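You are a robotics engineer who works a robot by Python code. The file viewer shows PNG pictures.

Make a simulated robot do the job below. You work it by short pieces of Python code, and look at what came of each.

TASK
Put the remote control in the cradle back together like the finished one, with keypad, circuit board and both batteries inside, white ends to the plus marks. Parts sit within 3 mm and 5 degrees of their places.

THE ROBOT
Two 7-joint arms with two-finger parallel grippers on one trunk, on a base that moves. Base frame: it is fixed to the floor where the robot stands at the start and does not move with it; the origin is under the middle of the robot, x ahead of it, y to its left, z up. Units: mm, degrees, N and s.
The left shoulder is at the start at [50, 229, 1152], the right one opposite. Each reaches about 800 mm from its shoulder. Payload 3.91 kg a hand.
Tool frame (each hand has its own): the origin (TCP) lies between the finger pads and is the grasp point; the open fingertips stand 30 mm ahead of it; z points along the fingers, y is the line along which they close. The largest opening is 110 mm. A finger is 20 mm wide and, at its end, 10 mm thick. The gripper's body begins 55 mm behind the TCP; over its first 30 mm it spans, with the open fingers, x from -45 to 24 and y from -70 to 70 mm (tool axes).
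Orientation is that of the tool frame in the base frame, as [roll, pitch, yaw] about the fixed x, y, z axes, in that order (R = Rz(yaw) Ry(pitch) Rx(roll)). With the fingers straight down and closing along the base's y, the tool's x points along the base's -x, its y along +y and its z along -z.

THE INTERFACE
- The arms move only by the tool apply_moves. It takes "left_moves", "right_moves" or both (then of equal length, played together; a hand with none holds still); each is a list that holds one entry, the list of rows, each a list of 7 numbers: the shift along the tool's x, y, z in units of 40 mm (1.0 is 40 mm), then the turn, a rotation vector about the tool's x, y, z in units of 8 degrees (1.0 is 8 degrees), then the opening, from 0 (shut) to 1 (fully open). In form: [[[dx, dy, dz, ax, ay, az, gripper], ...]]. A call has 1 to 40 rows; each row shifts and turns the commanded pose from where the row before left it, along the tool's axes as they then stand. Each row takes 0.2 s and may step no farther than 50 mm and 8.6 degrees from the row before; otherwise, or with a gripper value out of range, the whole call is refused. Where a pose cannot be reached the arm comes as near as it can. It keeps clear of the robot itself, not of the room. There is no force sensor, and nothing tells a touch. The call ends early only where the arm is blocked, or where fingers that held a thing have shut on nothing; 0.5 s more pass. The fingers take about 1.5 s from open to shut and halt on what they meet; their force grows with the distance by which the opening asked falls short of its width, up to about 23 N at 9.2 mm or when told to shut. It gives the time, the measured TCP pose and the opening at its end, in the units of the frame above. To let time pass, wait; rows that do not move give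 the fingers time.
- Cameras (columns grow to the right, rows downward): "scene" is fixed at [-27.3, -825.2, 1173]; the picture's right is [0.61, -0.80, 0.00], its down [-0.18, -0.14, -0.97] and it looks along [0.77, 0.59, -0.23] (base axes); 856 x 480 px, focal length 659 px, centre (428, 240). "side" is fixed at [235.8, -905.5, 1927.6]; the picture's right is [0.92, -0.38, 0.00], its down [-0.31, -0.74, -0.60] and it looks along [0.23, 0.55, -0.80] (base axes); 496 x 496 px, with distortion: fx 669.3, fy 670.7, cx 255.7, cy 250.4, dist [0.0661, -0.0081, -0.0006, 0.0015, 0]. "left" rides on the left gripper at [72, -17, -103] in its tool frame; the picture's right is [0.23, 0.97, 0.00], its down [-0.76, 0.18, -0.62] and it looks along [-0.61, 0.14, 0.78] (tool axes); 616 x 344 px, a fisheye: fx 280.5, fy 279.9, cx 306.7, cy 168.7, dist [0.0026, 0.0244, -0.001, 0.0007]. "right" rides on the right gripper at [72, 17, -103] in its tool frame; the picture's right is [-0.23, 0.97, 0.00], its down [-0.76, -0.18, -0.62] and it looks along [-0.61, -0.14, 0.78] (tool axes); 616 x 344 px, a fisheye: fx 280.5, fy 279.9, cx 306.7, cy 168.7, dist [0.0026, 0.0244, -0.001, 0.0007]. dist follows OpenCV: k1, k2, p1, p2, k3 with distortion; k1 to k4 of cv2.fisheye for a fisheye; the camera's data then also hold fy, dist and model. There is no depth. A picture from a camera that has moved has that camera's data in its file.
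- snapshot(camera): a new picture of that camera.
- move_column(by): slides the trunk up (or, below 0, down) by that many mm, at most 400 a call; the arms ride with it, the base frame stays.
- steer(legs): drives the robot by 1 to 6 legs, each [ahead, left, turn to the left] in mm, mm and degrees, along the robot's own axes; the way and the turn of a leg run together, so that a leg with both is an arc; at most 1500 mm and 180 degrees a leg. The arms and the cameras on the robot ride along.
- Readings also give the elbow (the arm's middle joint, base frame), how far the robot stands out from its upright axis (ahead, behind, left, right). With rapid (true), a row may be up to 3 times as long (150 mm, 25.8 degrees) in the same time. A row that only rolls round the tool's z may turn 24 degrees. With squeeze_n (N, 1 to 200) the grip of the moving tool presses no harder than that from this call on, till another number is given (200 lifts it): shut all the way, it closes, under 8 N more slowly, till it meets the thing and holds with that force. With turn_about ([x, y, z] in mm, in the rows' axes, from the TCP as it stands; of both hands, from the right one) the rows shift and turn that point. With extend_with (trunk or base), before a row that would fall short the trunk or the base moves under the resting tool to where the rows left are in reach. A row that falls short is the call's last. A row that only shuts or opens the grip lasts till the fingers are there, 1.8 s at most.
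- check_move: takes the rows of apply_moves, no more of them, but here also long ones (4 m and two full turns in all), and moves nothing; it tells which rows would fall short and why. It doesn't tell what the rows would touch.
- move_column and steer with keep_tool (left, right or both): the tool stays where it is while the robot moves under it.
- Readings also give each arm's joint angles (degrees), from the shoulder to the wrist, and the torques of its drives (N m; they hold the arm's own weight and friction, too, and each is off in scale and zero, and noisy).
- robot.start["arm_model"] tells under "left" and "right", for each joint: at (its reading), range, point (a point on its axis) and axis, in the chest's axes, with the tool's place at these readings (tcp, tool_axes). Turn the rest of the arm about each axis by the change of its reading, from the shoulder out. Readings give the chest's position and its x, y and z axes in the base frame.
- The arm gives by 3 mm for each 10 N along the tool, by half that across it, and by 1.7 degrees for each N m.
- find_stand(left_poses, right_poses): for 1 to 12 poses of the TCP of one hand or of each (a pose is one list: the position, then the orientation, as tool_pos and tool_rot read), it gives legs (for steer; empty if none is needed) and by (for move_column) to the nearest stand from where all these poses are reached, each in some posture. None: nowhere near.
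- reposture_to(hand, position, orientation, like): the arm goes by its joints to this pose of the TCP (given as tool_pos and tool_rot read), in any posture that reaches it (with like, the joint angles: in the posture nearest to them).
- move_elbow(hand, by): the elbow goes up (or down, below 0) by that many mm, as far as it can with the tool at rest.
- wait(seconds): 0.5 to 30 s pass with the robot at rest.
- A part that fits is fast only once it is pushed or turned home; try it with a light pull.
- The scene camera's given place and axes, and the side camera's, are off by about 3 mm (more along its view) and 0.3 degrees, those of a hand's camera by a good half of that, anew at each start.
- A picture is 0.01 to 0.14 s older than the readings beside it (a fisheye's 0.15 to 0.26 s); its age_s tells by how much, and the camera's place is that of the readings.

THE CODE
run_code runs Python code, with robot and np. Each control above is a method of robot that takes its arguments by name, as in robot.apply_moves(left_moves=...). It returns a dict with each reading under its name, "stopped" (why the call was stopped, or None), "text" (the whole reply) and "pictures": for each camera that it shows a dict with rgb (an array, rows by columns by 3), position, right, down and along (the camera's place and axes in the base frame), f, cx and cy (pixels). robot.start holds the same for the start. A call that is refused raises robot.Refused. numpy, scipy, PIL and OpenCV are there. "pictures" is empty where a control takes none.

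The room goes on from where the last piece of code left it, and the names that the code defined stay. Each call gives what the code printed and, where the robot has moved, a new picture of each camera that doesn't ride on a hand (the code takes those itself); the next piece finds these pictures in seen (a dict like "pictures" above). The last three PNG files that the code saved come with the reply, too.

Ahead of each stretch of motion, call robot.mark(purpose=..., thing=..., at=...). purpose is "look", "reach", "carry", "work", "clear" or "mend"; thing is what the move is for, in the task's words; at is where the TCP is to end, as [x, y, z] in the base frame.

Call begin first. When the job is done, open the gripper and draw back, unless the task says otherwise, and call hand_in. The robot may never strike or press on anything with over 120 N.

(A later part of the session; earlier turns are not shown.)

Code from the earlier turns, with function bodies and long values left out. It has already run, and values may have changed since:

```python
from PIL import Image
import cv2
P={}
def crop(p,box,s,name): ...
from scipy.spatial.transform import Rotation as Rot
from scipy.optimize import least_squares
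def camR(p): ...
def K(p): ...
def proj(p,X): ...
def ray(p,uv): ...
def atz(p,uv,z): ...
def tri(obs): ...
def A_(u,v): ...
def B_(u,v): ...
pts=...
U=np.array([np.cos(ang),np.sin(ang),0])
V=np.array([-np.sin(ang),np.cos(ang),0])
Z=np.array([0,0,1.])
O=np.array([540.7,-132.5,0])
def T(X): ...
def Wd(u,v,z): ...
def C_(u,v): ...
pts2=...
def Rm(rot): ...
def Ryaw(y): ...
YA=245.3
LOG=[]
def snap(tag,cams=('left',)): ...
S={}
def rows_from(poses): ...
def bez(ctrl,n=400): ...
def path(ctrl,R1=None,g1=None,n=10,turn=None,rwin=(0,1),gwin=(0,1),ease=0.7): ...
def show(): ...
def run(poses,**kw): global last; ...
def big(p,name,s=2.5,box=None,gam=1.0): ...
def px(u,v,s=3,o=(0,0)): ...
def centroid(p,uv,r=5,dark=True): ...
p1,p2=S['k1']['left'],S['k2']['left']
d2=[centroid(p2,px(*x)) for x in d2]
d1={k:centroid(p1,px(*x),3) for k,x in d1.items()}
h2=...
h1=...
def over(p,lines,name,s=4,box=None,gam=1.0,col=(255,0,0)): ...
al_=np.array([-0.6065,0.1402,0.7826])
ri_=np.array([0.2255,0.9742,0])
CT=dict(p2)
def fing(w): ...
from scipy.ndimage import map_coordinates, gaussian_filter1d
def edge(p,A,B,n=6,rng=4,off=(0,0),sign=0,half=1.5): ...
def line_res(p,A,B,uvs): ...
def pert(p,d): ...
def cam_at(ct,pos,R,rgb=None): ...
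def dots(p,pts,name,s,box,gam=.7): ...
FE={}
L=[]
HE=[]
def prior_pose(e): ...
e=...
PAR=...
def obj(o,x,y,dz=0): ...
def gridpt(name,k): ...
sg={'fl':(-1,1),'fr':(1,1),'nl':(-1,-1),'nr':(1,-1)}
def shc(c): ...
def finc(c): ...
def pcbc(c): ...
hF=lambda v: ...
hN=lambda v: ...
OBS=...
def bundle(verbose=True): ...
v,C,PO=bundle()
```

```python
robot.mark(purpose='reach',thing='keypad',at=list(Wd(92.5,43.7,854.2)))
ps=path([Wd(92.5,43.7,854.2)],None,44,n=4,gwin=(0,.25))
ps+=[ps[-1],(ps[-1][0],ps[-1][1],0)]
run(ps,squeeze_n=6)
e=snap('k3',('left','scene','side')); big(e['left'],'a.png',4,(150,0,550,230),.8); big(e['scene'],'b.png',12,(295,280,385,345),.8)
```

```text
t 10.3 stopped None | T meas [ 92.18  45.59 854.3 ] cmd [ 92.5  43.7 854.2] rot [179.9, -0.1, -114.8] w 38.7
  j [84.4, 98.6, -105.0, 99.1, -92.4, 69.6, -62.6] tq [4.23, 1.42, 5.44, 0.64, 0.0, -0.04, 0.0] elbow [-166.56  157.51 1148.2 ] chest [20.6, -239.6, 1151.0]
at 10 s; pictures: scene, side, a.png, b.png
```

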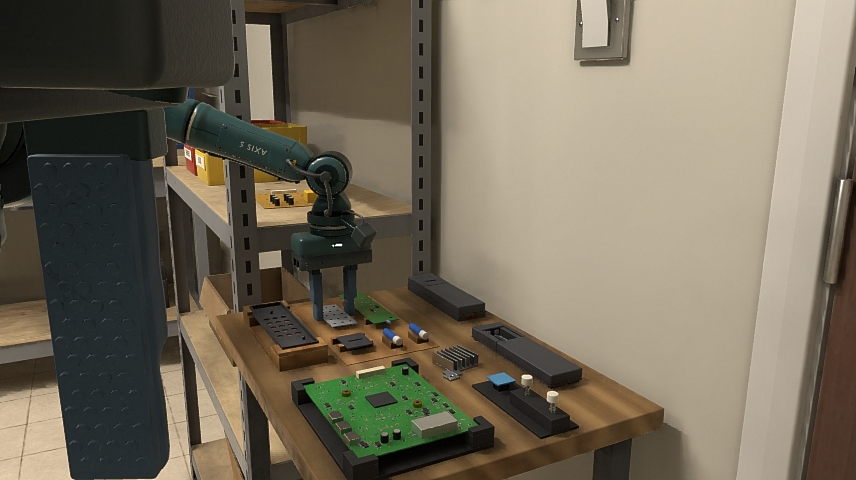

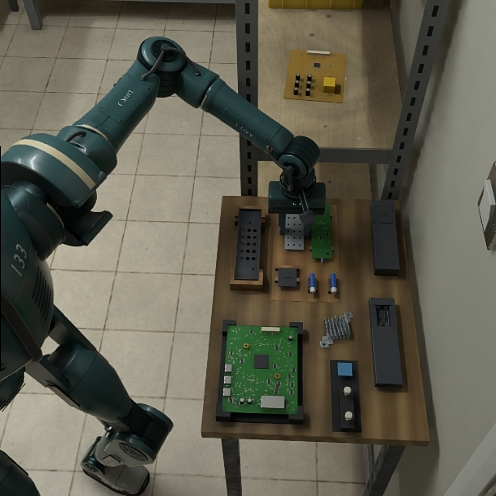

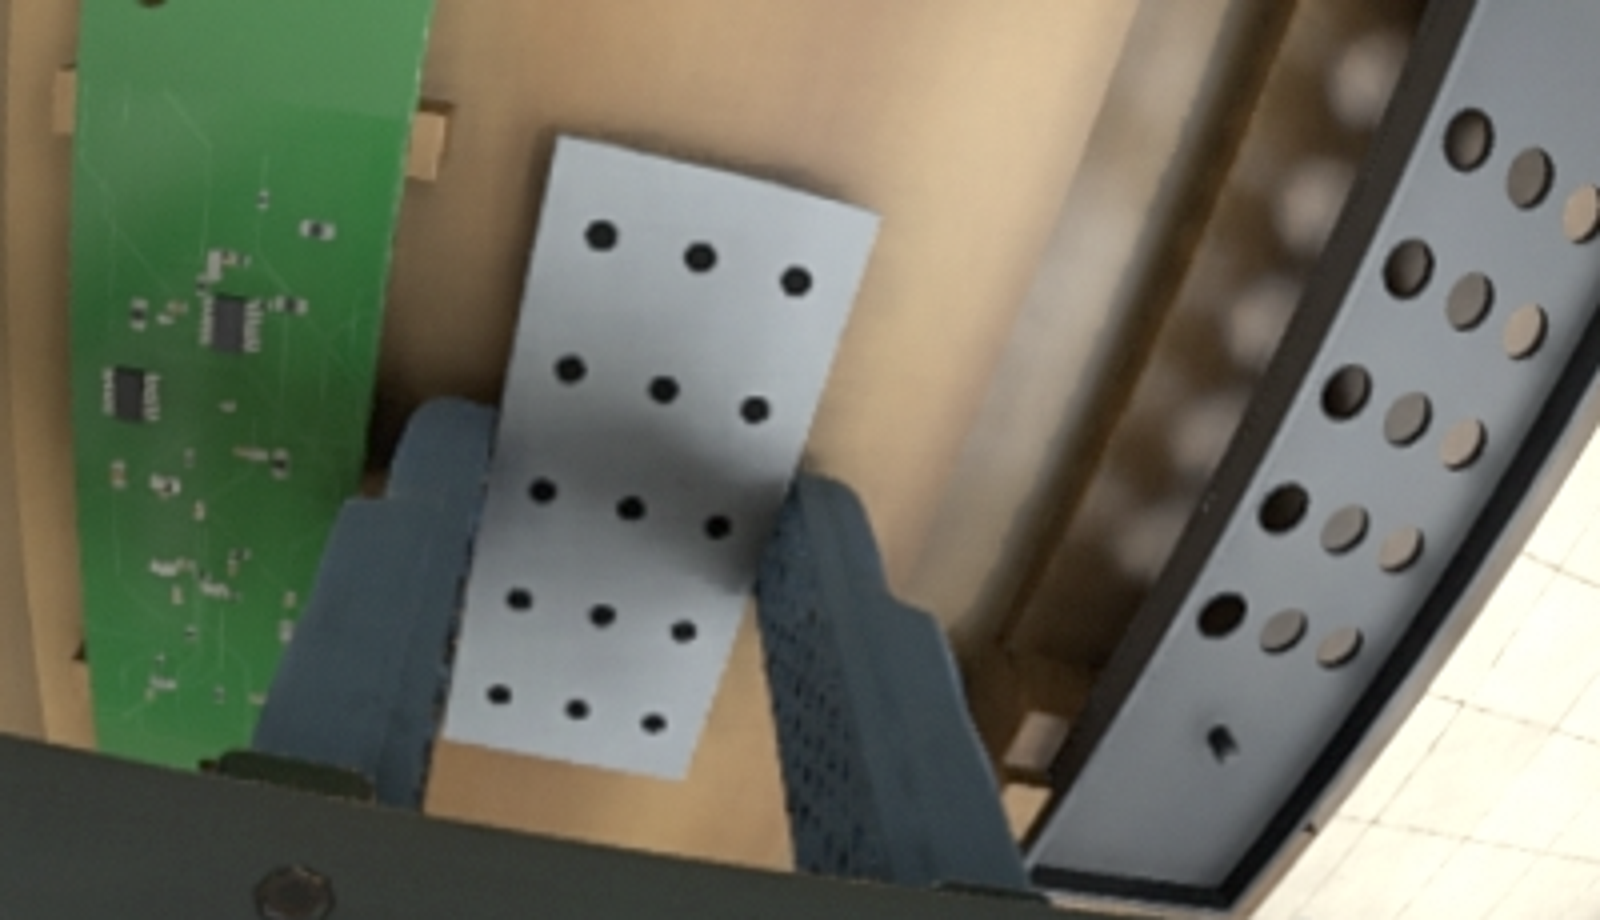

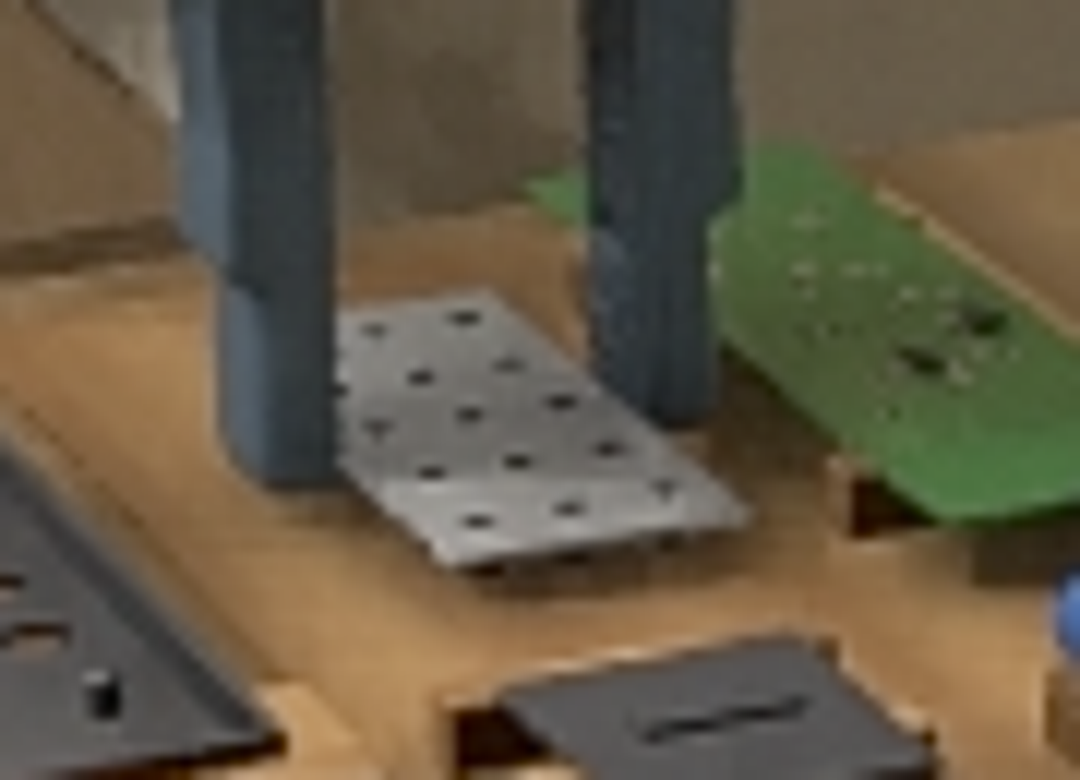

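```python
robot.mark(purpose='carry',thing='keypad',at=list(Wd(-1.3,-4.5,878)))
run(path([Wd(92.5,43.7,915),Wd(-1.3,-4.5,920),Wd(-1.3,-4.5,882)],None,0,n=10))
e=snap('k4',('left','scene','side')); big(e['left'],'a.png',4,(150,0,500,240),.8); big(e['scene'],'b.png',12,(240,285,340,370),.8)
```

```text
t 12.8 stopped None | T meas [ -0.86  -4.36 881.6 ] cmd [ -1.3  -4.5 882. ] rot [179.9, -0.1, -114.8] w 38.4
  j [86.9, 110.8, -104.2, 125.1, -99.0, 75.3, -48.2] tq [1.78, 0.81, 4.96, 0.84, 0.08, 0.02, -0.04] elbow [-230.14  174.17 1148.  ] chest [20.3, -239.2, 1150.9]
at 13 s; pictures: scene, side, a.png, b.png
```

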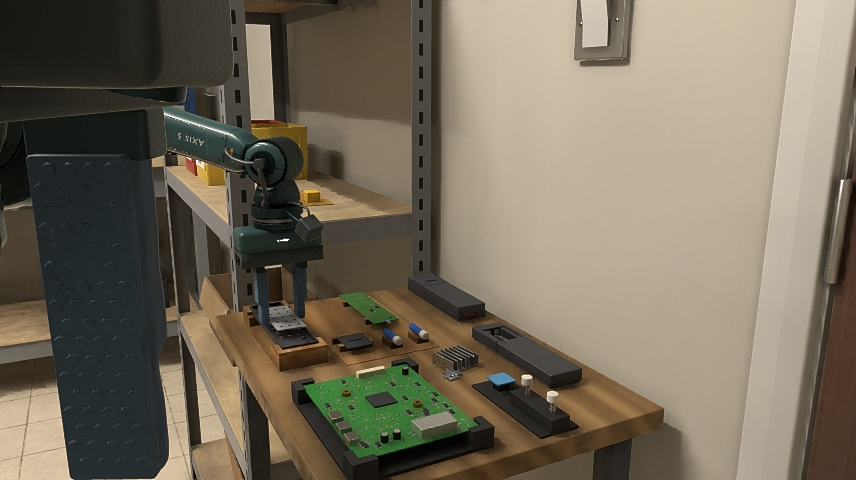

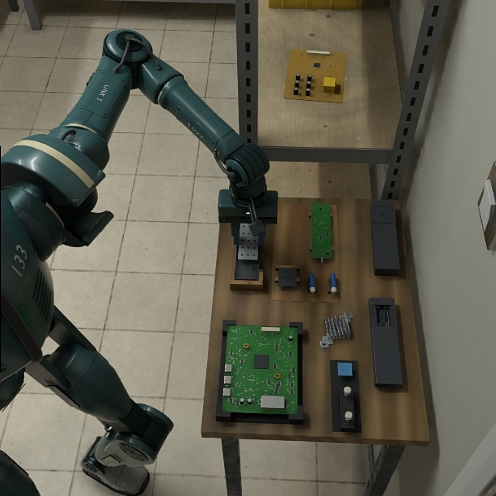

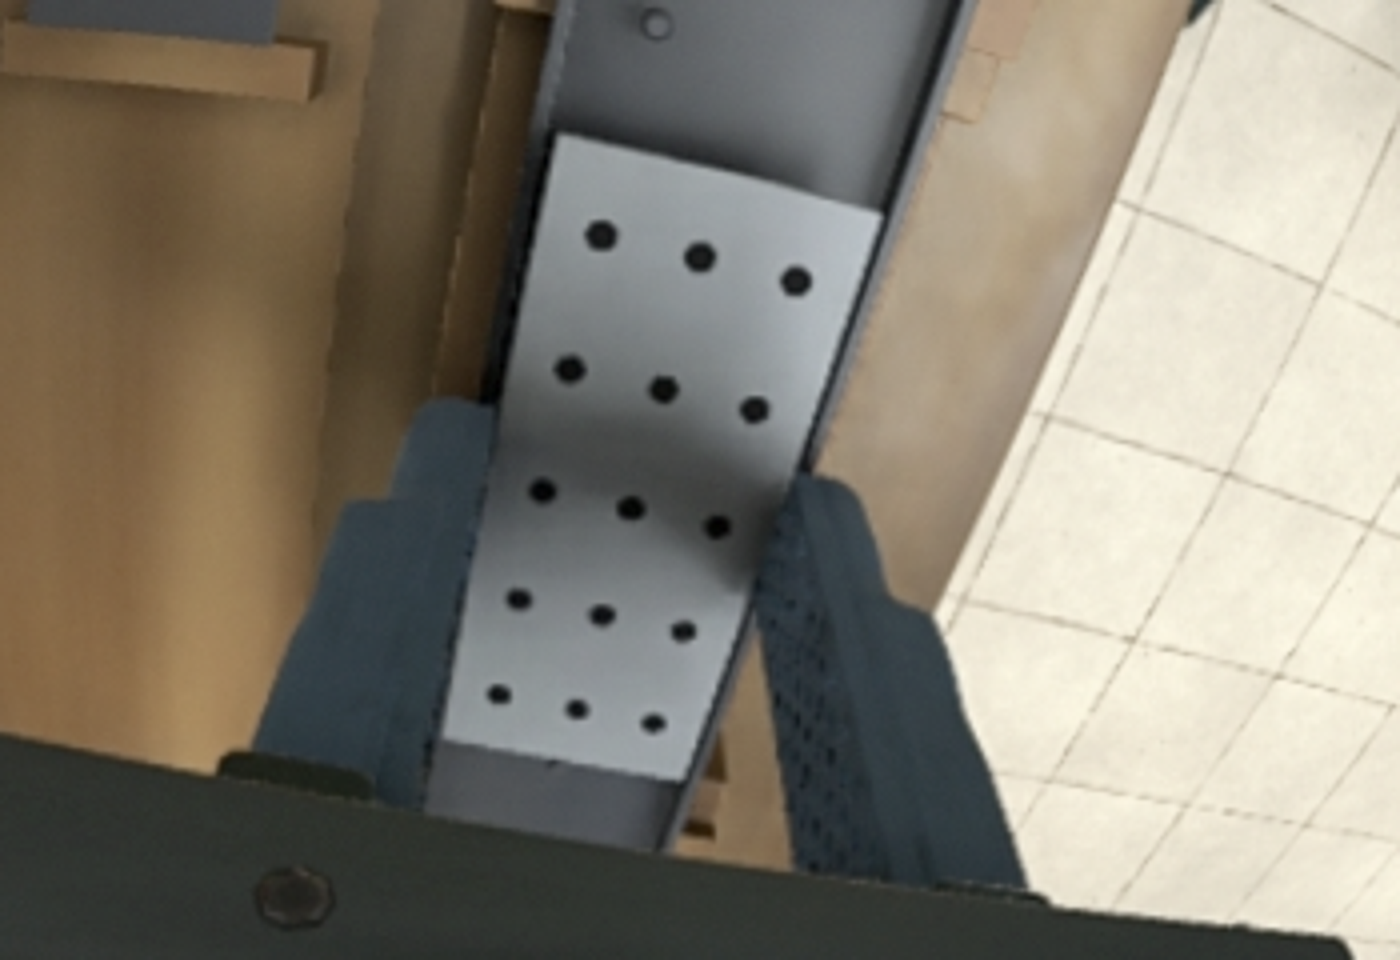

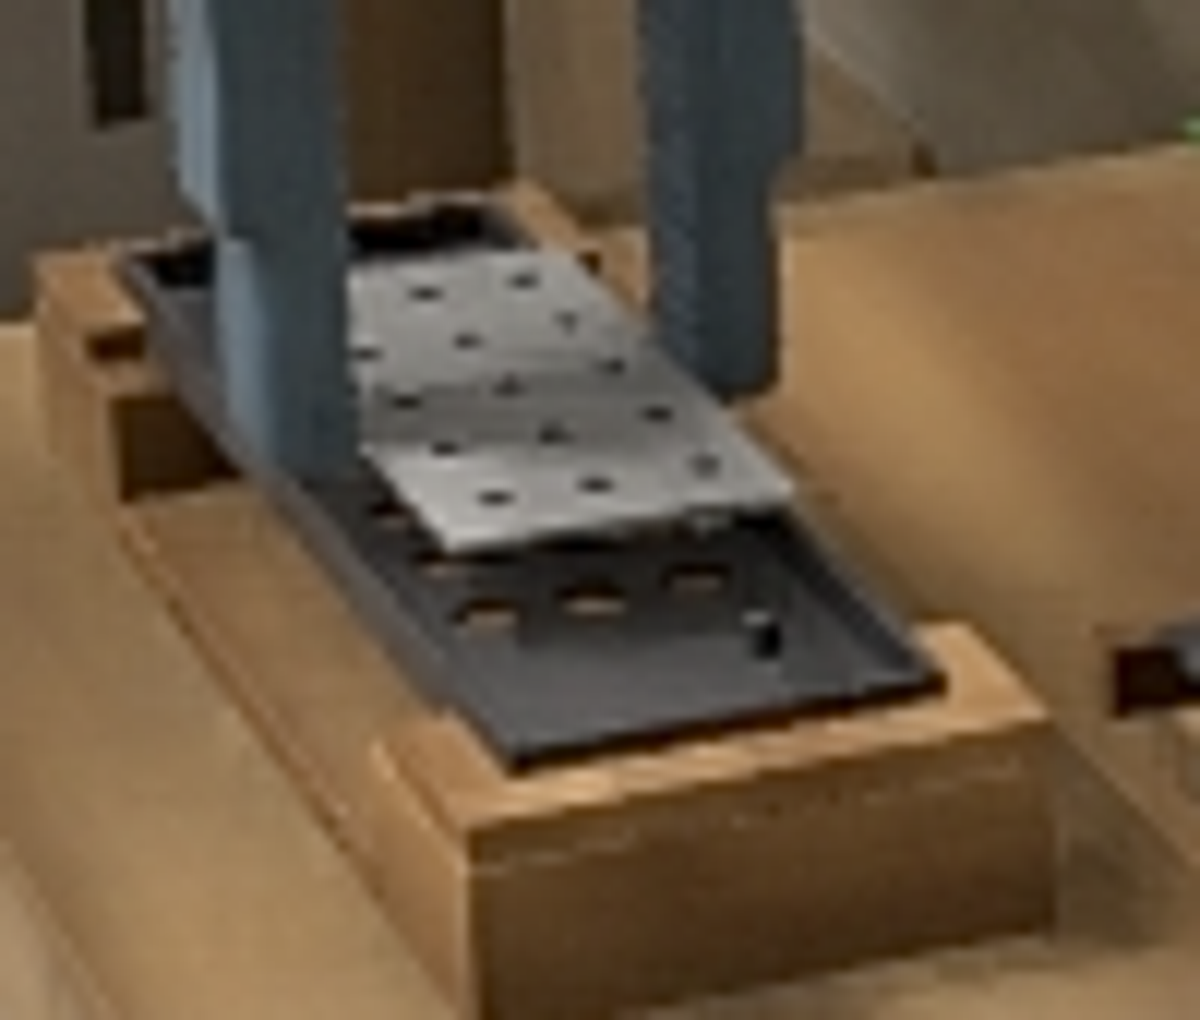

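```python
def ortho(p,z,ur,vr,s=8,gam=.7,grid=10,gain=1.0):
    us=np.arange(ur[0],ur[1],1/s); vs=np.arange(vr[1],vr[0],-1/s); uu,vv=np.meshgrid(us,vs)
    X=O+uu.reshape(-1,1)*U+vv.reshape(-1,1)*V+z*Z; q=proj(p,X).astype(np.float32)
    im=cv2.remap(p['rgb'],q[:,0].reshape(uu.shape),q[:,1].reshape(uu.shape),cv2.INTER_CUBIC); im=np.clip(255*(gain*im/255.)**gam,0,255).astype(np.uint8)
    if grid:
        for u in range(int(np.ceil(ur[0]/grid))*grid,int(ur[1]),grid):
            cv2.putText(im,str(u),(int((u-ur[0])*s)-8,12),0,.4,(255,255,0),1)
            for w in range(int(np.ceil(vr[0]/grid))*grid,int(vr[1]),grid):
                cv2.drawMarker(im,(int(round((u-ur[0])*s)),int(round((vr[1]-w)*s))),(255,0,0),cv2.MARKER_CROSS,6,1)
        for w in range(int(np.ceil(vr[0]/grid))*grid,int(vr[1]),grid): cv2.putText(im,str(w),(0,int((vr[1]-w)*s)+4),0,.4,(255,255,0),1)
    return im
def hc(tag):
    if tag in C: return C[tag]
    return cam_at(C['ct'],*prior_pose(S[tag])[:2],S[tag]['left']['rgb'])
def save(ims,name): Image.fromarray(np.hstack(ims)).save(name)
save([ortho(hc(t),847,(-40,35),(-105,95),6) for t in ('k1','k2','k3','k4')],'a.png')
big(S['k4']['left'],'b.png',3,(0,0,616,260))
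```

```text
at 13 s; pictures: a.png, b.png
```

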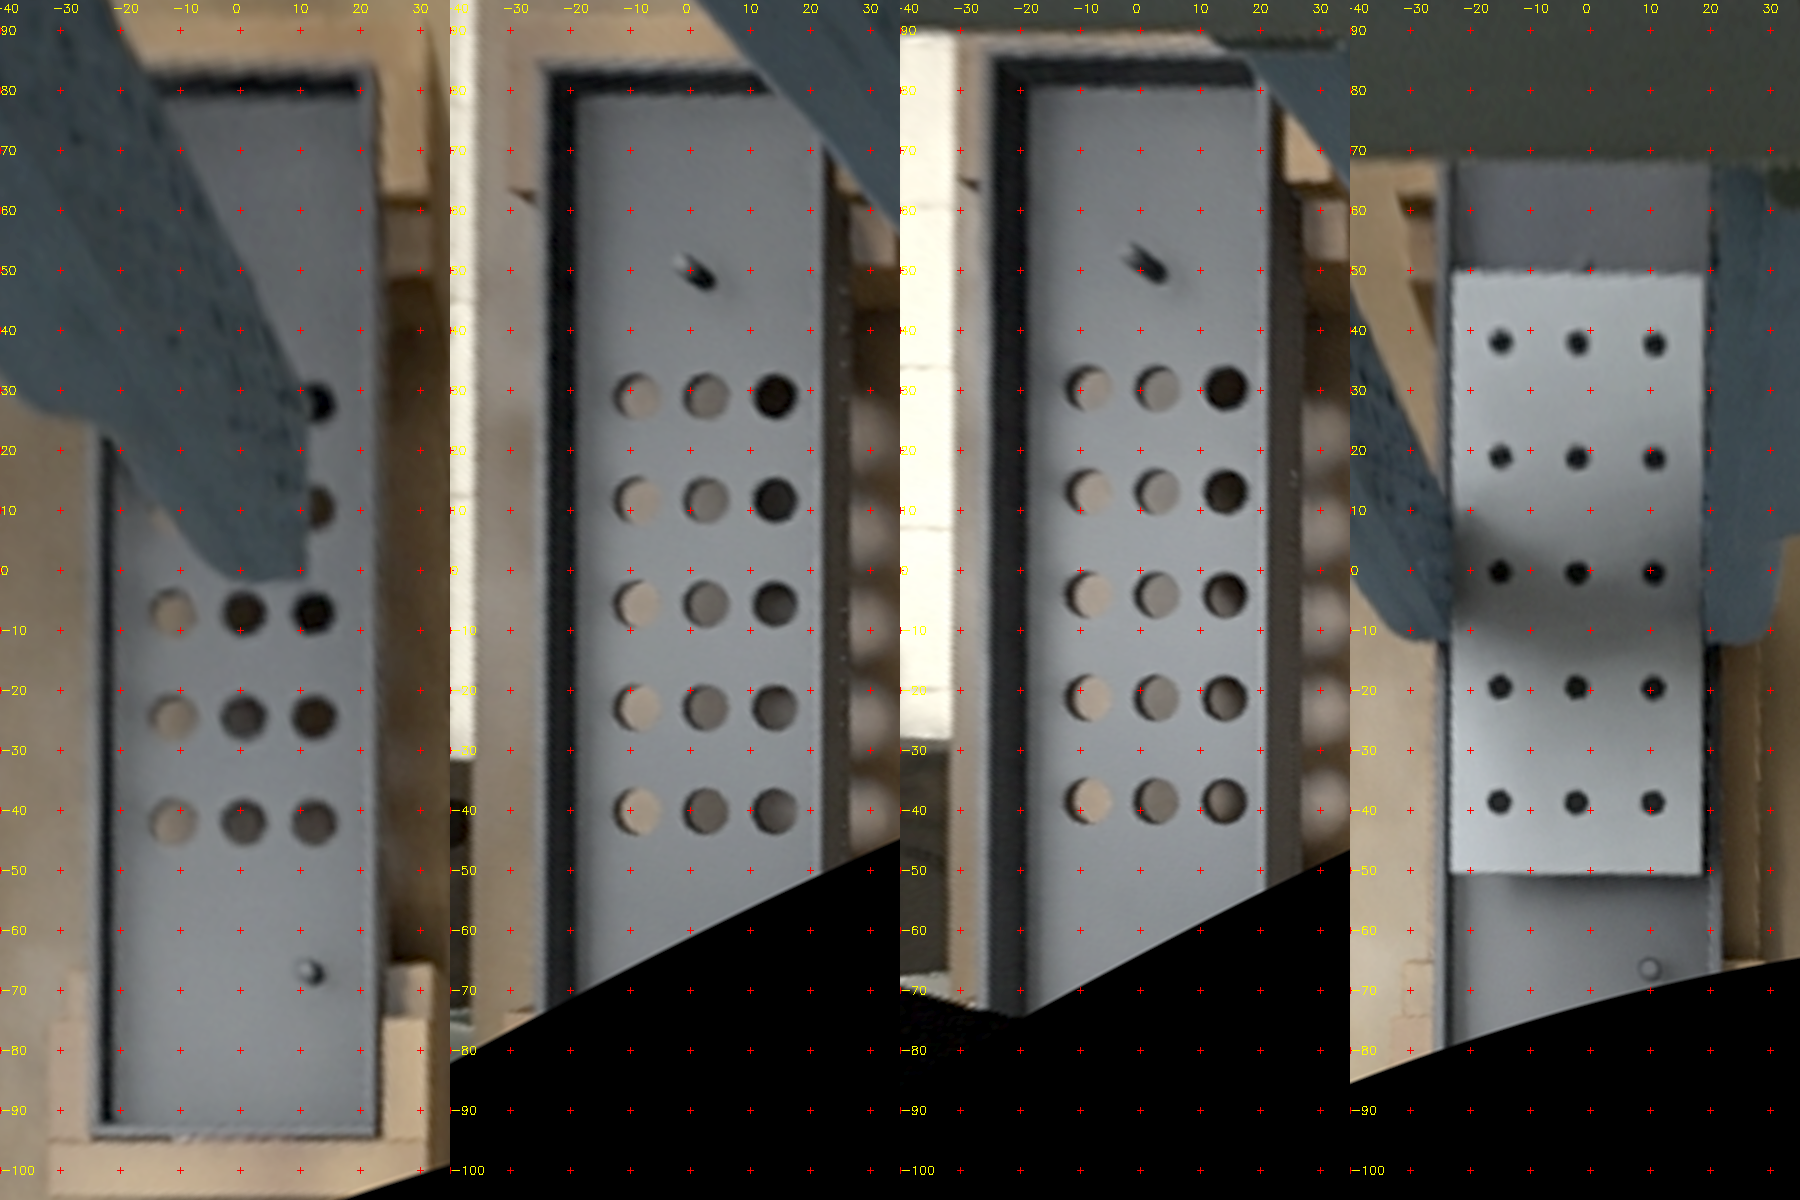

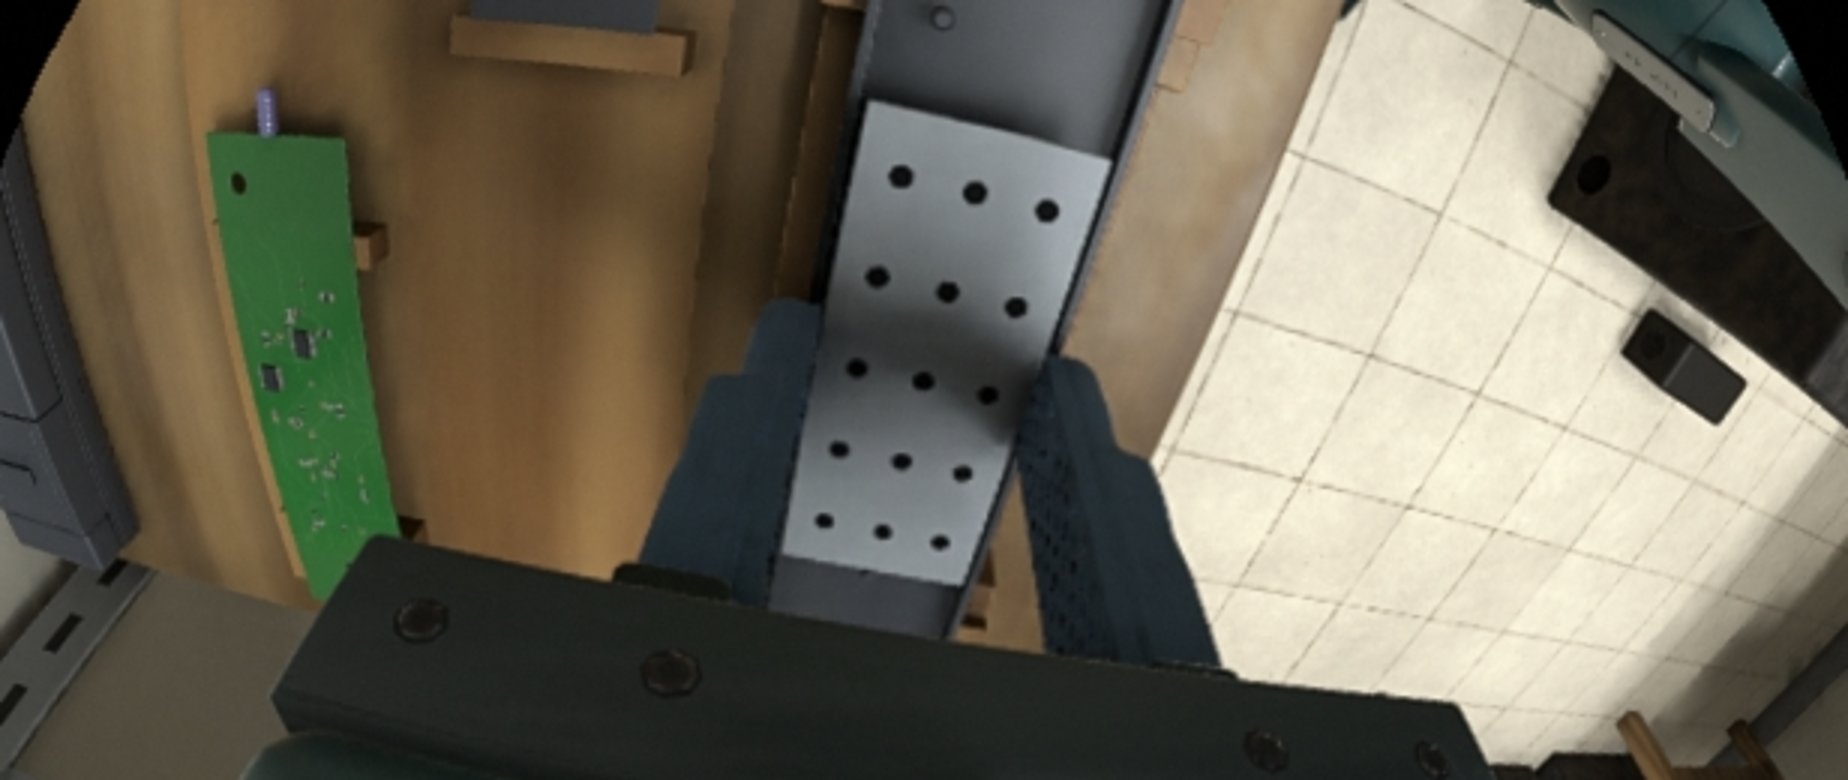

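```python
def prior_pose(e):
    p=e['left']; Rc=camR(p).T@camR(CT); pc=p['position']-Rc@CT['position']
    if e.get('contact') or e['tag']=='s0':
        return (pc+e['pos'])/2,Rot.from_matrix([Rc,e['R']]).mean().as_matrix(),pc,Rc
    R=Rot.from_matrix([Rc,e['R'],e['cR']]).mean().as_matrix()
    return (pc+e['pos']+1.5*e['cpos'])/3.5,R,pc,Rc
for t in list(PAR):
    if t.startswith('p_'): del PAR[t]
LOBS=[]; XL={}
def bundle(verbose=True,only=None):
    tags=sorted({o[0] for o in OBS+LOBS if o[0] not in('scene','side')}|set(FE))
    pp={t:prior_pose(S[t]) for t in tags}
    for t in tags: PAR.setdefault('p_'+t,(np.zeros(6),np.array([.55,.55,.4,.12,.12,.15])))
    names=list(PAR); x0=np.concatenate([PAR[n][0] for n in names]); sd=np.concatenate([PAR[n][1] for n in names]); idx=np.cumsum([0]+[len(PAR[n][0]) for n in names])
    def un(x): return {n:x[idx[i]:idx[i+1]] for i,n in enumerate(names)}
    def cray(c,uvs):
        p=P[c] if c in('scene','side') else CT
        return np.array([camR(p)@ray(p,uv) for uv in uvs])*p['f']
    LR=[cray(o[0],o[3]) for o in LOBS]; FR={t:[cray('scene',l[2]) for l in L] for t,L in FE.items()}; HR=[cray('ct',l[2]) for l in HE]
    def lres(p,R,A,B,rs):
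        n=np.cross(A-p['position'],B-p['position']); return rs@(R@n)/np.linalg.norm(n)
    def cams(v):
        C={'scene':pert(P['scene'],v['scene']),'side':pert(P['side'],v['side']),'ct':pert(CT,v['he'])}; PO={}
        for t in tags:
            d=v['p_'+t]; PO[t]=(pp[t][0]+d[:3],Rot.from_rotvec(d[3:],degrees=True).as_matrix()@pp[t][1]); C[t]=cam_at(C['ct'],*PO[t],S[t]['left']['rgb'])
        return C,PO
    def res(x,parts=False):
        v=un(x); C,PO=cams(v); v['PO']=PO; r={'prior':(x-x0)/sd}; CR={c:camR(C[c]) for c in C}
        for c in {o[0] for o in OBS}:
            os_=[o for o in OBS if o[0]==c]
            r[c]=((proj(C[c],[o[1](v) for o in os_])-np.array([o[2] for o in os_]))/np.array([o[3] for o in os_])[:,None]).ravel()
        for c in {o[0] for o in LOBS}:
            r['l'+c]=np.concatenate([lres(C[c],CR[c],o[1](v),o[2](v),rs)/o[4] for o,rs in zip(LOBS,LR) if o[0]==c])
        f=lambda A:A+np.array([0,np.sign(A[1])*v['pad'][0],v['pad'][1]])
        for t,L in FE.items(): r['f'+t]=np.concatenate([lres(C['scene'],CR['scene'],PO[t][0]+PO[t][1]@f(A),PO[t][0]+PO[t][1]@f(B),rs)/(.3*np.sqrt(len(uv))) for (A,B,uv),rs in zip(L,FR[t])])
        r['he']=np.concatenate([lres(C['ct'],CR['ct'],f(A),f(B),rs)/(.45*np.sqrt(len(uv))) for (A,B,uv),rs in zip(HE,HR)])
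        return r if parts else np.concatenate([r[k] for k in sorted(r)])
    xs=np.concatenate([XL.get(n,PAR[n][0]) for n in names])
    s=least_squares(res,xs,x_scale=sd,loss='soft_l1',f_scale=2,ftol=1e-5); cov=np.linalg.inv(s.jac.T@s.jac); er=un(np.sqrt(np.diag(cov))); v=un(s.x); XL.update(v)
    if verbose:
        for n in names:
            if only is None or n in only: print(n,v[n],'+-',er[n])
        print({k:round(float(np.sqrt((x**2).mean())),2) for k,x in res(s.x,True).items()})
    C,PO=cams(v); v['PO']=PO
    return v,C,PO
def held(name,tag,x,y,dz=0):
    # x,y,dz in the part's own (u,v,z) axes; params: offset (u,v,z) and small turn, in the hand
    def f(v):
        h=v[name]; xx=x(v) if callable(x) else np.array([x,y,dz])
        q=h[:3]+Rot.from_rotvec(h[3:6],degrees=True).apply(xx); p,R=v['PO'][tag]
        return p+R@np.array([-q[1],-q[0],-q[2]])
    return f
def gl(k): return lambda v: np.array([(1-k%3)*v['grid'][0],(k//3-2)*v['grid'][1],0])
PAR['kph']=(np.array([0,0,-27,0,0,0.]),np.array([.3,5,5,.3,.2,.3]))
PAR['pins']=(np.array([0,56,12,-61.5,5.5]),np.ones(5)*3)
pinN=lambda v: obj(v['sh'],*v['pins'][2:4],v['pins'][4]); pinF=lambda v: obj(v['sh'],*v['pins'][0:2],v['pins'][4])
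def op(tag,u,w,z): return proj(hc(tag),Wd(u,w,z))[0]
d4=[(901,176),(975,192),(1046,210),(877,276),(947,292),(1016,307),(856,368),(923,381),(988,394),(839,449),(902,461),(962,473),(824,521),(883,531),(940,542)]
for t in ('k3','k4'):
    for k in range(15): OBS.append((t,held('kph',t,gl(k),0),centroid(S[t]['left'],px(*d4[k]),6),.15))
h3=[(1468,140),(1530,178),(1583,213),(1408,269),(1468,301),(1524,331),(1346,392),(1407,419),(1463,444),(1283,508),(1344,529),(1400,549),(1222,614),(1282,631),(1339,647)]
for k in range(15): OBS.append(('k3',gridpt('sh',k),np.array(px(*h3[k],4,(150,0))),.5))
OBS+=[('k4',pinN,np.array(px(656,22,4,(150,0))),.3),('k1',pinN,op('k1',-40+306/6,95-970/6,847),.5),('k1',lambda v: obj(v['sh'],*v['pins'][2:4],0),op('k1',-40+313/6,95-973/6,847),.5),
('k2',pinF,op('k2',-40+(684-450)/6,95-262/6,847),.6),('k3',pinF,op('k3',-40+(1131-900)/6,95-251/6,847),.7),
('k2',lambda v: obj(v['sh'],*v['pins'][0:2],0),op('k2',-40+(705-450)/6,95-280/6,847),.6),('k3',lambda v: obj(v['sh'],*v['pins'][0:2],0),op('k3',-40+(1157-900)/6,95-272/6,847),.6),
('k4',hN,centroid(S['k4']['left'],px(238,183),4),.3),('k4',pcbc('nr'),np.array(px(208,132)),.5),('k4',pcbc('nl'),np.array(px(344,139)),.7),('k3',shc('fl'),np.array(px(1233,912,4,(150,0))),1.0)]
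for n,f in (('pinF_top',pinF),('pinN_top',pinN)): OBS+=[('scene',f,np.array(C_(*pts2[n][0])),.4),('side',f,np.array(B_(*pts2[n][1])),.7)]
# held keypad in the fixed cameras
for t,o,ds in (('k4',(240,285),{0:(704,464),1:(596,484),2:(495,497),3:(657,414),4:(553,434),5:(444,447),6:(611,364),7:(510,386),8:(404,401),9:(568,321),10:(466,341),12:(524,280),13:(426,293)}),('k3',(295,280),{0:(665,490),1:(569,509),2:(477,521),3:(609,448),4:(516,461),5:(431,473),6:(562,401),7:(469,413),8:(378,428),9:(510,364),10:(421,377),12:(466,318),13:(372,329)})):
    for k,q in ds.items(): OBS.append(('scene',held('kph',t,gl(k),0),centroid(S[t]['scene'],px(*q,12,o),2),.4))
def rim(sx,y): return lambda v: obj(v['sh'],sx*v['shd'][0],y,v['shd'][2])
E=[]
for t,sx,y0,y1 in (('k4',-1,-60,-12),('k4',1,-58,-12),('k1',-1,-60,20),('k2',-1,-55,50),('k3',-1,-55,50)):
    uv=edge(hc(t),rim(sx,y0)(v),rim(sx,y1)(v),6,2.2); LOBS.append((t,rim(sx,y0),rim(sx,y1),uv,.7)); print(t,sx,np.array([T(atz(hc(t),q,847))[0] for q in uv]))
import time; t0=time.time()
v,C,PO=bundle(); print(time.time()-t0)
for t in PO: print(t,T(PO[t][0])-T(S[t]['cpos']),Rot.from_matrix(PO[t][1]@S[t]['cR'].T).as_rotvec(degrees=True))
for k in (1,7,13): print(T(held('kph','k4',gl(k),0)(v)),T(gridpt('sh',k)(v)),'|',T(held('kph','k3',gl(k),0)(v)),T(gridpt('kp',k)(v)))
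```

```text
k4 -1 [-24.41 -24.41 -24.56 -24.55 -24.55 -24.54]
k4 1 [21.74 21.83 21.57 21.71 21.85 21.94]
k1 -1 [-23.52 -23.59 -23.47 -23.53 -23.5  -23.57]
k2 -1 [-24.19 -24.09 -24.16 -24.06 -24.03 -24.  ]
k3 -1 [-24.93 -24.93 -24.85 -24.86 -24.67 -24.56]
scene [ 1.18  2.31 -0.63 -0.19 -0.09  0.19] +- [1.45 1.27 0.87 0.09 0.1  0.07]
side [ 0.45  0.05 -0.95 -0.19  0.05  0.08] +- [2.59 2.56 3.27 0.13 0.13 0.13]
he [ 0.98 -0.7  -0.51 -0.    0.02 -0.03] +- [0.35 0.3  0.5  0.11 0.1  0.1 ]
grid [11.99 17.94] +- [0.03 0.04]
kp [ 92.42  43.91 827.25   0.01] +- [0.34 0.43 0.48 0.12]
sh [ -1.2   -4.43 841.71   0.15] +- [0.34 0.43 0.48 0.13]
shd [23.21 89.29  4.93 -0.3 ] +- [0.12 0.29 0.22 0.32]
pcb [148.21  48.01 830.24  -0.16] +- [0.48 0.67 0.6  0.22]
pcbd [ 20.01  73.74  -0.49  56.02  12.17 -61.64] +- [0.22 0.43 0.55 0.64 0.27 0.44]
pad [ 0.63 -0.  ] +- [0.12 0.2 ]
fin [276.65  31.16 845.06  -0.98] +- [0.74 0.86 0.84 0.25]
kph [  0.17  -0.09 -26.56   0.1    0.3   -0.1 ] +- [0.12 0.26 0.41 0.14 0.17 0.11]
pins [ -0.14  56.46  11.57 -61.91   4.98] +- [0.3  0.29 0.17 0.29 0.35]
p_k1 [-0.39 -0.03  0.3   0.07  0.04 -0.47] +- [0.34 0.33 0.28 0.1  0.09 0.1 ]
p_k2 [ 0.32  0.42 -0.07  0.05  0.08  0.08] +- [0.33 0.33 0.25 0.1  0.1  0.1 ]
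p_k3 [-0.21 -0.35 -0.18  0.01  0.01  0.12] +- [0.34 0.35 0.26 0.11 0.1  0.12]
p_k4 [ 0.26 -0.08 -0.06 -0.07 -0.05  0.04] +- [0.34 0.34 0.27 0.12 0.11 0.11]
p_s0 [-0.04 -0.03  0.04  0.01  0.01  0.  ] +- [0.53 0.52 0.38 0.12 0.12 0.15]
{'prior': 0.5, 'k4': 0.7, 'side': 0.39, 'k3': 0.53, 'k2': 0.4, 'k1': 0.61, 'scene': 0.63, 'lk4': 0.54, 'lk3': 0.19, 'lk1': 0.88, 'lk2': 0.18, 'fk1': 0.26, 'fk2': 0.39, 'fs0': 0.53, 'he': 0.45}
6.4058098793029785
k1 [-0.41  0.33 -0.14] [-0.05  0.1  -0.25]
k2 [-0.1   0.09 -0.18] [-0.04  0.19  0.1 ]
k3 [-0.55  0.36 -0.16] [-0.02  0.04  0.13]
k4 [ 0.32 -0.23 -0.13] [-0.13  0.03  0.05]
s0 [-0.26  0.68  0.24] [-0.02 -0.02  0.06]
[ -0.82 -40.75 855.33] [ -1.11 -40.31 841.71] | [ 92.13   8.07 827.44] [ 92.43   8.02 827.25]
[ -0.79  -4.87 855.31] [ -1.2   -4.43 841.71] | [ 92.11  43.95 827.48] [ 92.42  43.91 827.25]
[ -0.77  31.01 855.29] [ -1.29  31.45 841.71] | [ 92.1   79.83 827.52] [ 92.41  79.79 827.25]
at 13 s; pictures: none, as the robot has not moved
```

```python
robot.mark(purpose='carry',thing='keypad',at=list(Wd(-1.65,-4.1,877.0)))
ps=path([Wd(-1.65,-4.1,877.0)],Ryaw(YA+.12),0,n=3); ps+=[ps[-1],(ps[-1][0],ps[-1][1],46)]
run(ps)
e=snap('k5',('left','scene','side')); big(e['left'],'a.png',4,(150,0,500,240),.8); big(e['scene'],'b.png',12,(240,285,340,370),.8)
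```

```text
t 14.1 stopped None | T meas [ -1.07  -3.9  878.1 ] cmd [ -1.65  -4.1  877.  ] rot [-180.0, -0.1, -114.8] w 45.3
  j [86.4, 110.6, -104.7, 124.8, -99.5, 74.4, -48.1] tq [0.49, 0.06, 3.22, 1.0, 0.29, 0.09, -0.01] elbow [-228.6   171.79 1151.7 ] chest [20.1, -239.3, 1151.1]
at 14 s; pictures: scene, side, a.png, b.png
```

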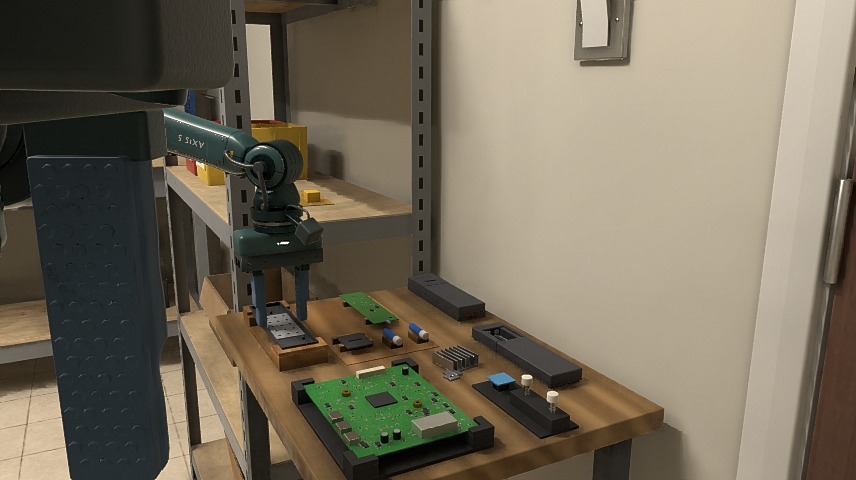

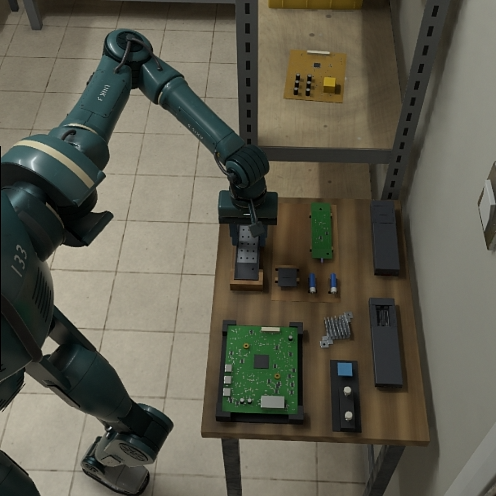

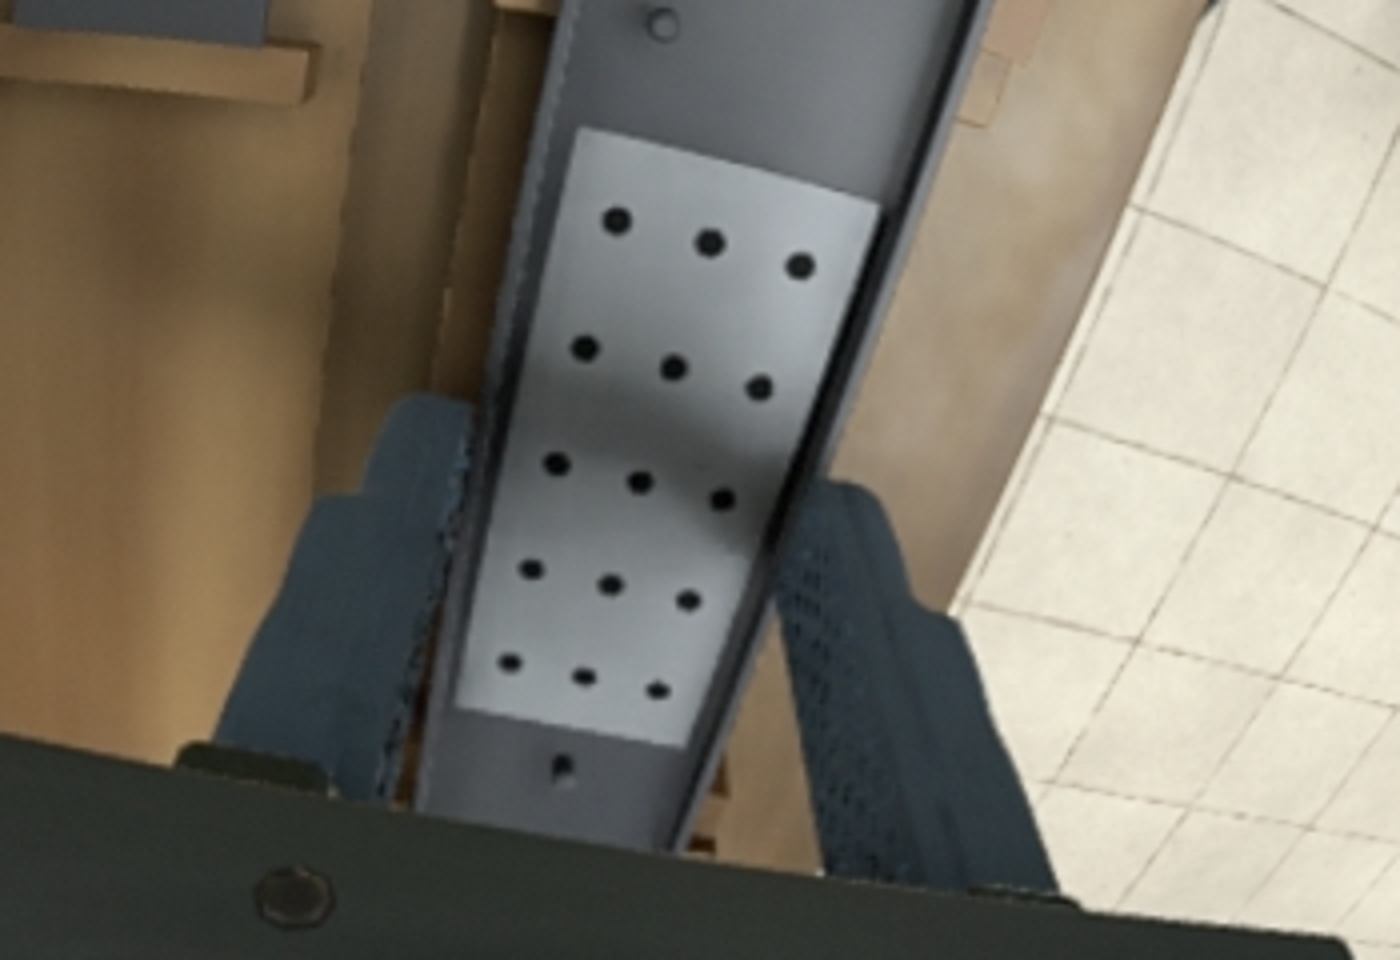

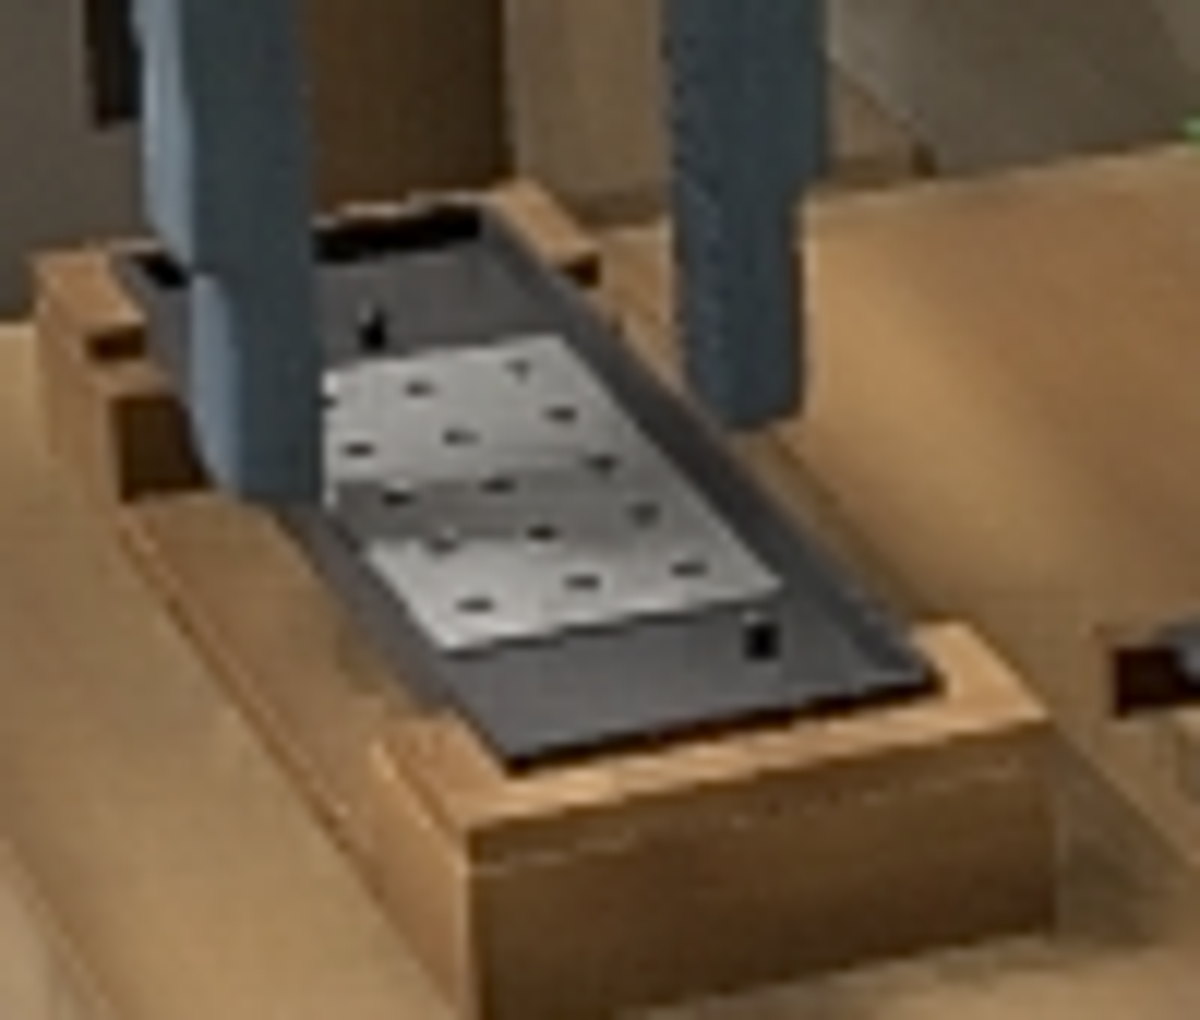

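```python
S['k5']['contact']=True
p5=S['k5']['left']
d5=[(617,220),(709,243),(800,266),(585,348),(673,367),(759,387),(556,464),(640,482),(721,499),(532,569),(610,584),(688,600),(510,662),(584,676),(658,690)]
PAR['kp2']=(np.array([-1.4,-4.4,843,0.]),np.array([5,5,5,3.]))
for k in range(15): OBS.append(('k5',gridpt('kp2',k),centroid(p5,px(*d5[k],4,(150,0)),6),.15))
for k,q in {0:(688,568),1:(581,582),2:(476,604),3:(645,514),4:(540,532),5:(441,545),6:(601,462),7:(499,485),8:(397,498),9:(561,413),10:(457,436),11:(358,449),12:(519,368),13:(419,388)}.items(): OBS.append(('scene',gridpt('kp2',k),centroid(S['k5']['scene'],px(*q,12,(240,285)),2),.4))
q=centroid(p5,proj(hc('k5'),hN(v))[0],4); OBS.append(('k5',hN,q,.3))
for t in ('k1','k2','k3','k4','k5'):
    for (a,b) in [((1,-65),(1,50 if t!='k3' else 30)),((-1,-30),(-1,-5 if t in('k1','k2','k3') else 30))]:
        if t in('k2','k3') and a[0]==1: a=(1,-35); b=(1,30)
        fa=lambda v,a=a: obj(v['pcb'],a[0]*v['pcbd'][0],a[1],-1.6*(a[0]<0)); fb=lambda v,b=b: obj(v['pcb'],b[0]*v['pcbd'][0],b[1],-1.6*(b[0]<0))
        uv=edge(hc(t),fa(v),fb(v),5,2.5); LOBS.append((t,fa,fb,uv,.8))
v,C,PO=bundle(only=['he','kp','kp2','sh','shd','pcb','pcbd','pins'])
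for t in PO: print(t,T(PO[t][0])-T(S[t]['cpos']),Rot.from_matrix(PO[t][1]@S[t]['cR'].T).as_rotvec(degrees=True))
save([ortho(hc('k5'),847,(-40,35),(-80,80),7),ortho(hc('k1'),830.2,(115,185),(-35,125),7),ortho(hc('k5'),830.2,(115,185),(-35,125),7)],'a.png')
```

```text
he [ 0.92 -0.82 -0.45 -0.04  0.03 -0.05] +- [0.34 0.28 0.49 0.1  0.1  0.1 ]
kp [ 92.34  43.99 827.23   0.02] +- [0.32 0.41 0.46 0.12]
sh [ -1.27  -4.33 841.7    0.15] +- [0.31 0.41 0.47 0.13]
shd [23.21 89.29  4.95 -0.31] +- [0.12 0.29 0.22 0.32]
pcb [148.46  48.12 830.4   -0.25] +- [0.38 0.62 0.56 0.19]
pcbd [ 20.15  73.77  -0.97  55.8   11.81 -61.7 ] +- [0.1  0.41 0.44 0.63 0.22 0.42]
pins [ -0.15  56.48  11.57 -61.95   4.97] +- [0.3  0.29 0.17 0.29 0.35]
kp2 [ -2.14  -4.15 843.16  -0.72] +- [0.32 0.49 0.45 0.14]
{'prior': 0.5, 'k4': 0.74, 'k5': 0.62, 'side': 0.39, 'k3': 0.52, 'k2': 0.4, 'k1': 0.66, 'scene': 0.61, 'lk4': 0.46, 'lk5': 0.37, 'lk3': 0.36, 'lk1': 0.89, 'lk2': 0.39, 'fk1': 0.26, 'fk2': 0.4, 'fs0': 0.55, 'he': 0.45}
k1 [-0.45  0.41 -0.14] [-0.04  0.08 -0.27]
k2 [-0.18  0.18 -0.21] [-0.03  0.18  0.09]
k3 [-0.57  0.44 -0.16] [-0.01  0.06  0.12]
k4 [ 0.21 -0.19 -0.08] [-0.17 -0.    0.06]
k5 [ 0.75 -0.07  1.08] [-0.03  0.04 -0.09]
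s0 [-0.3   0.69  0.23] [-0.01 -0.02  0.06]
at 14 s; pictures: a.png
```

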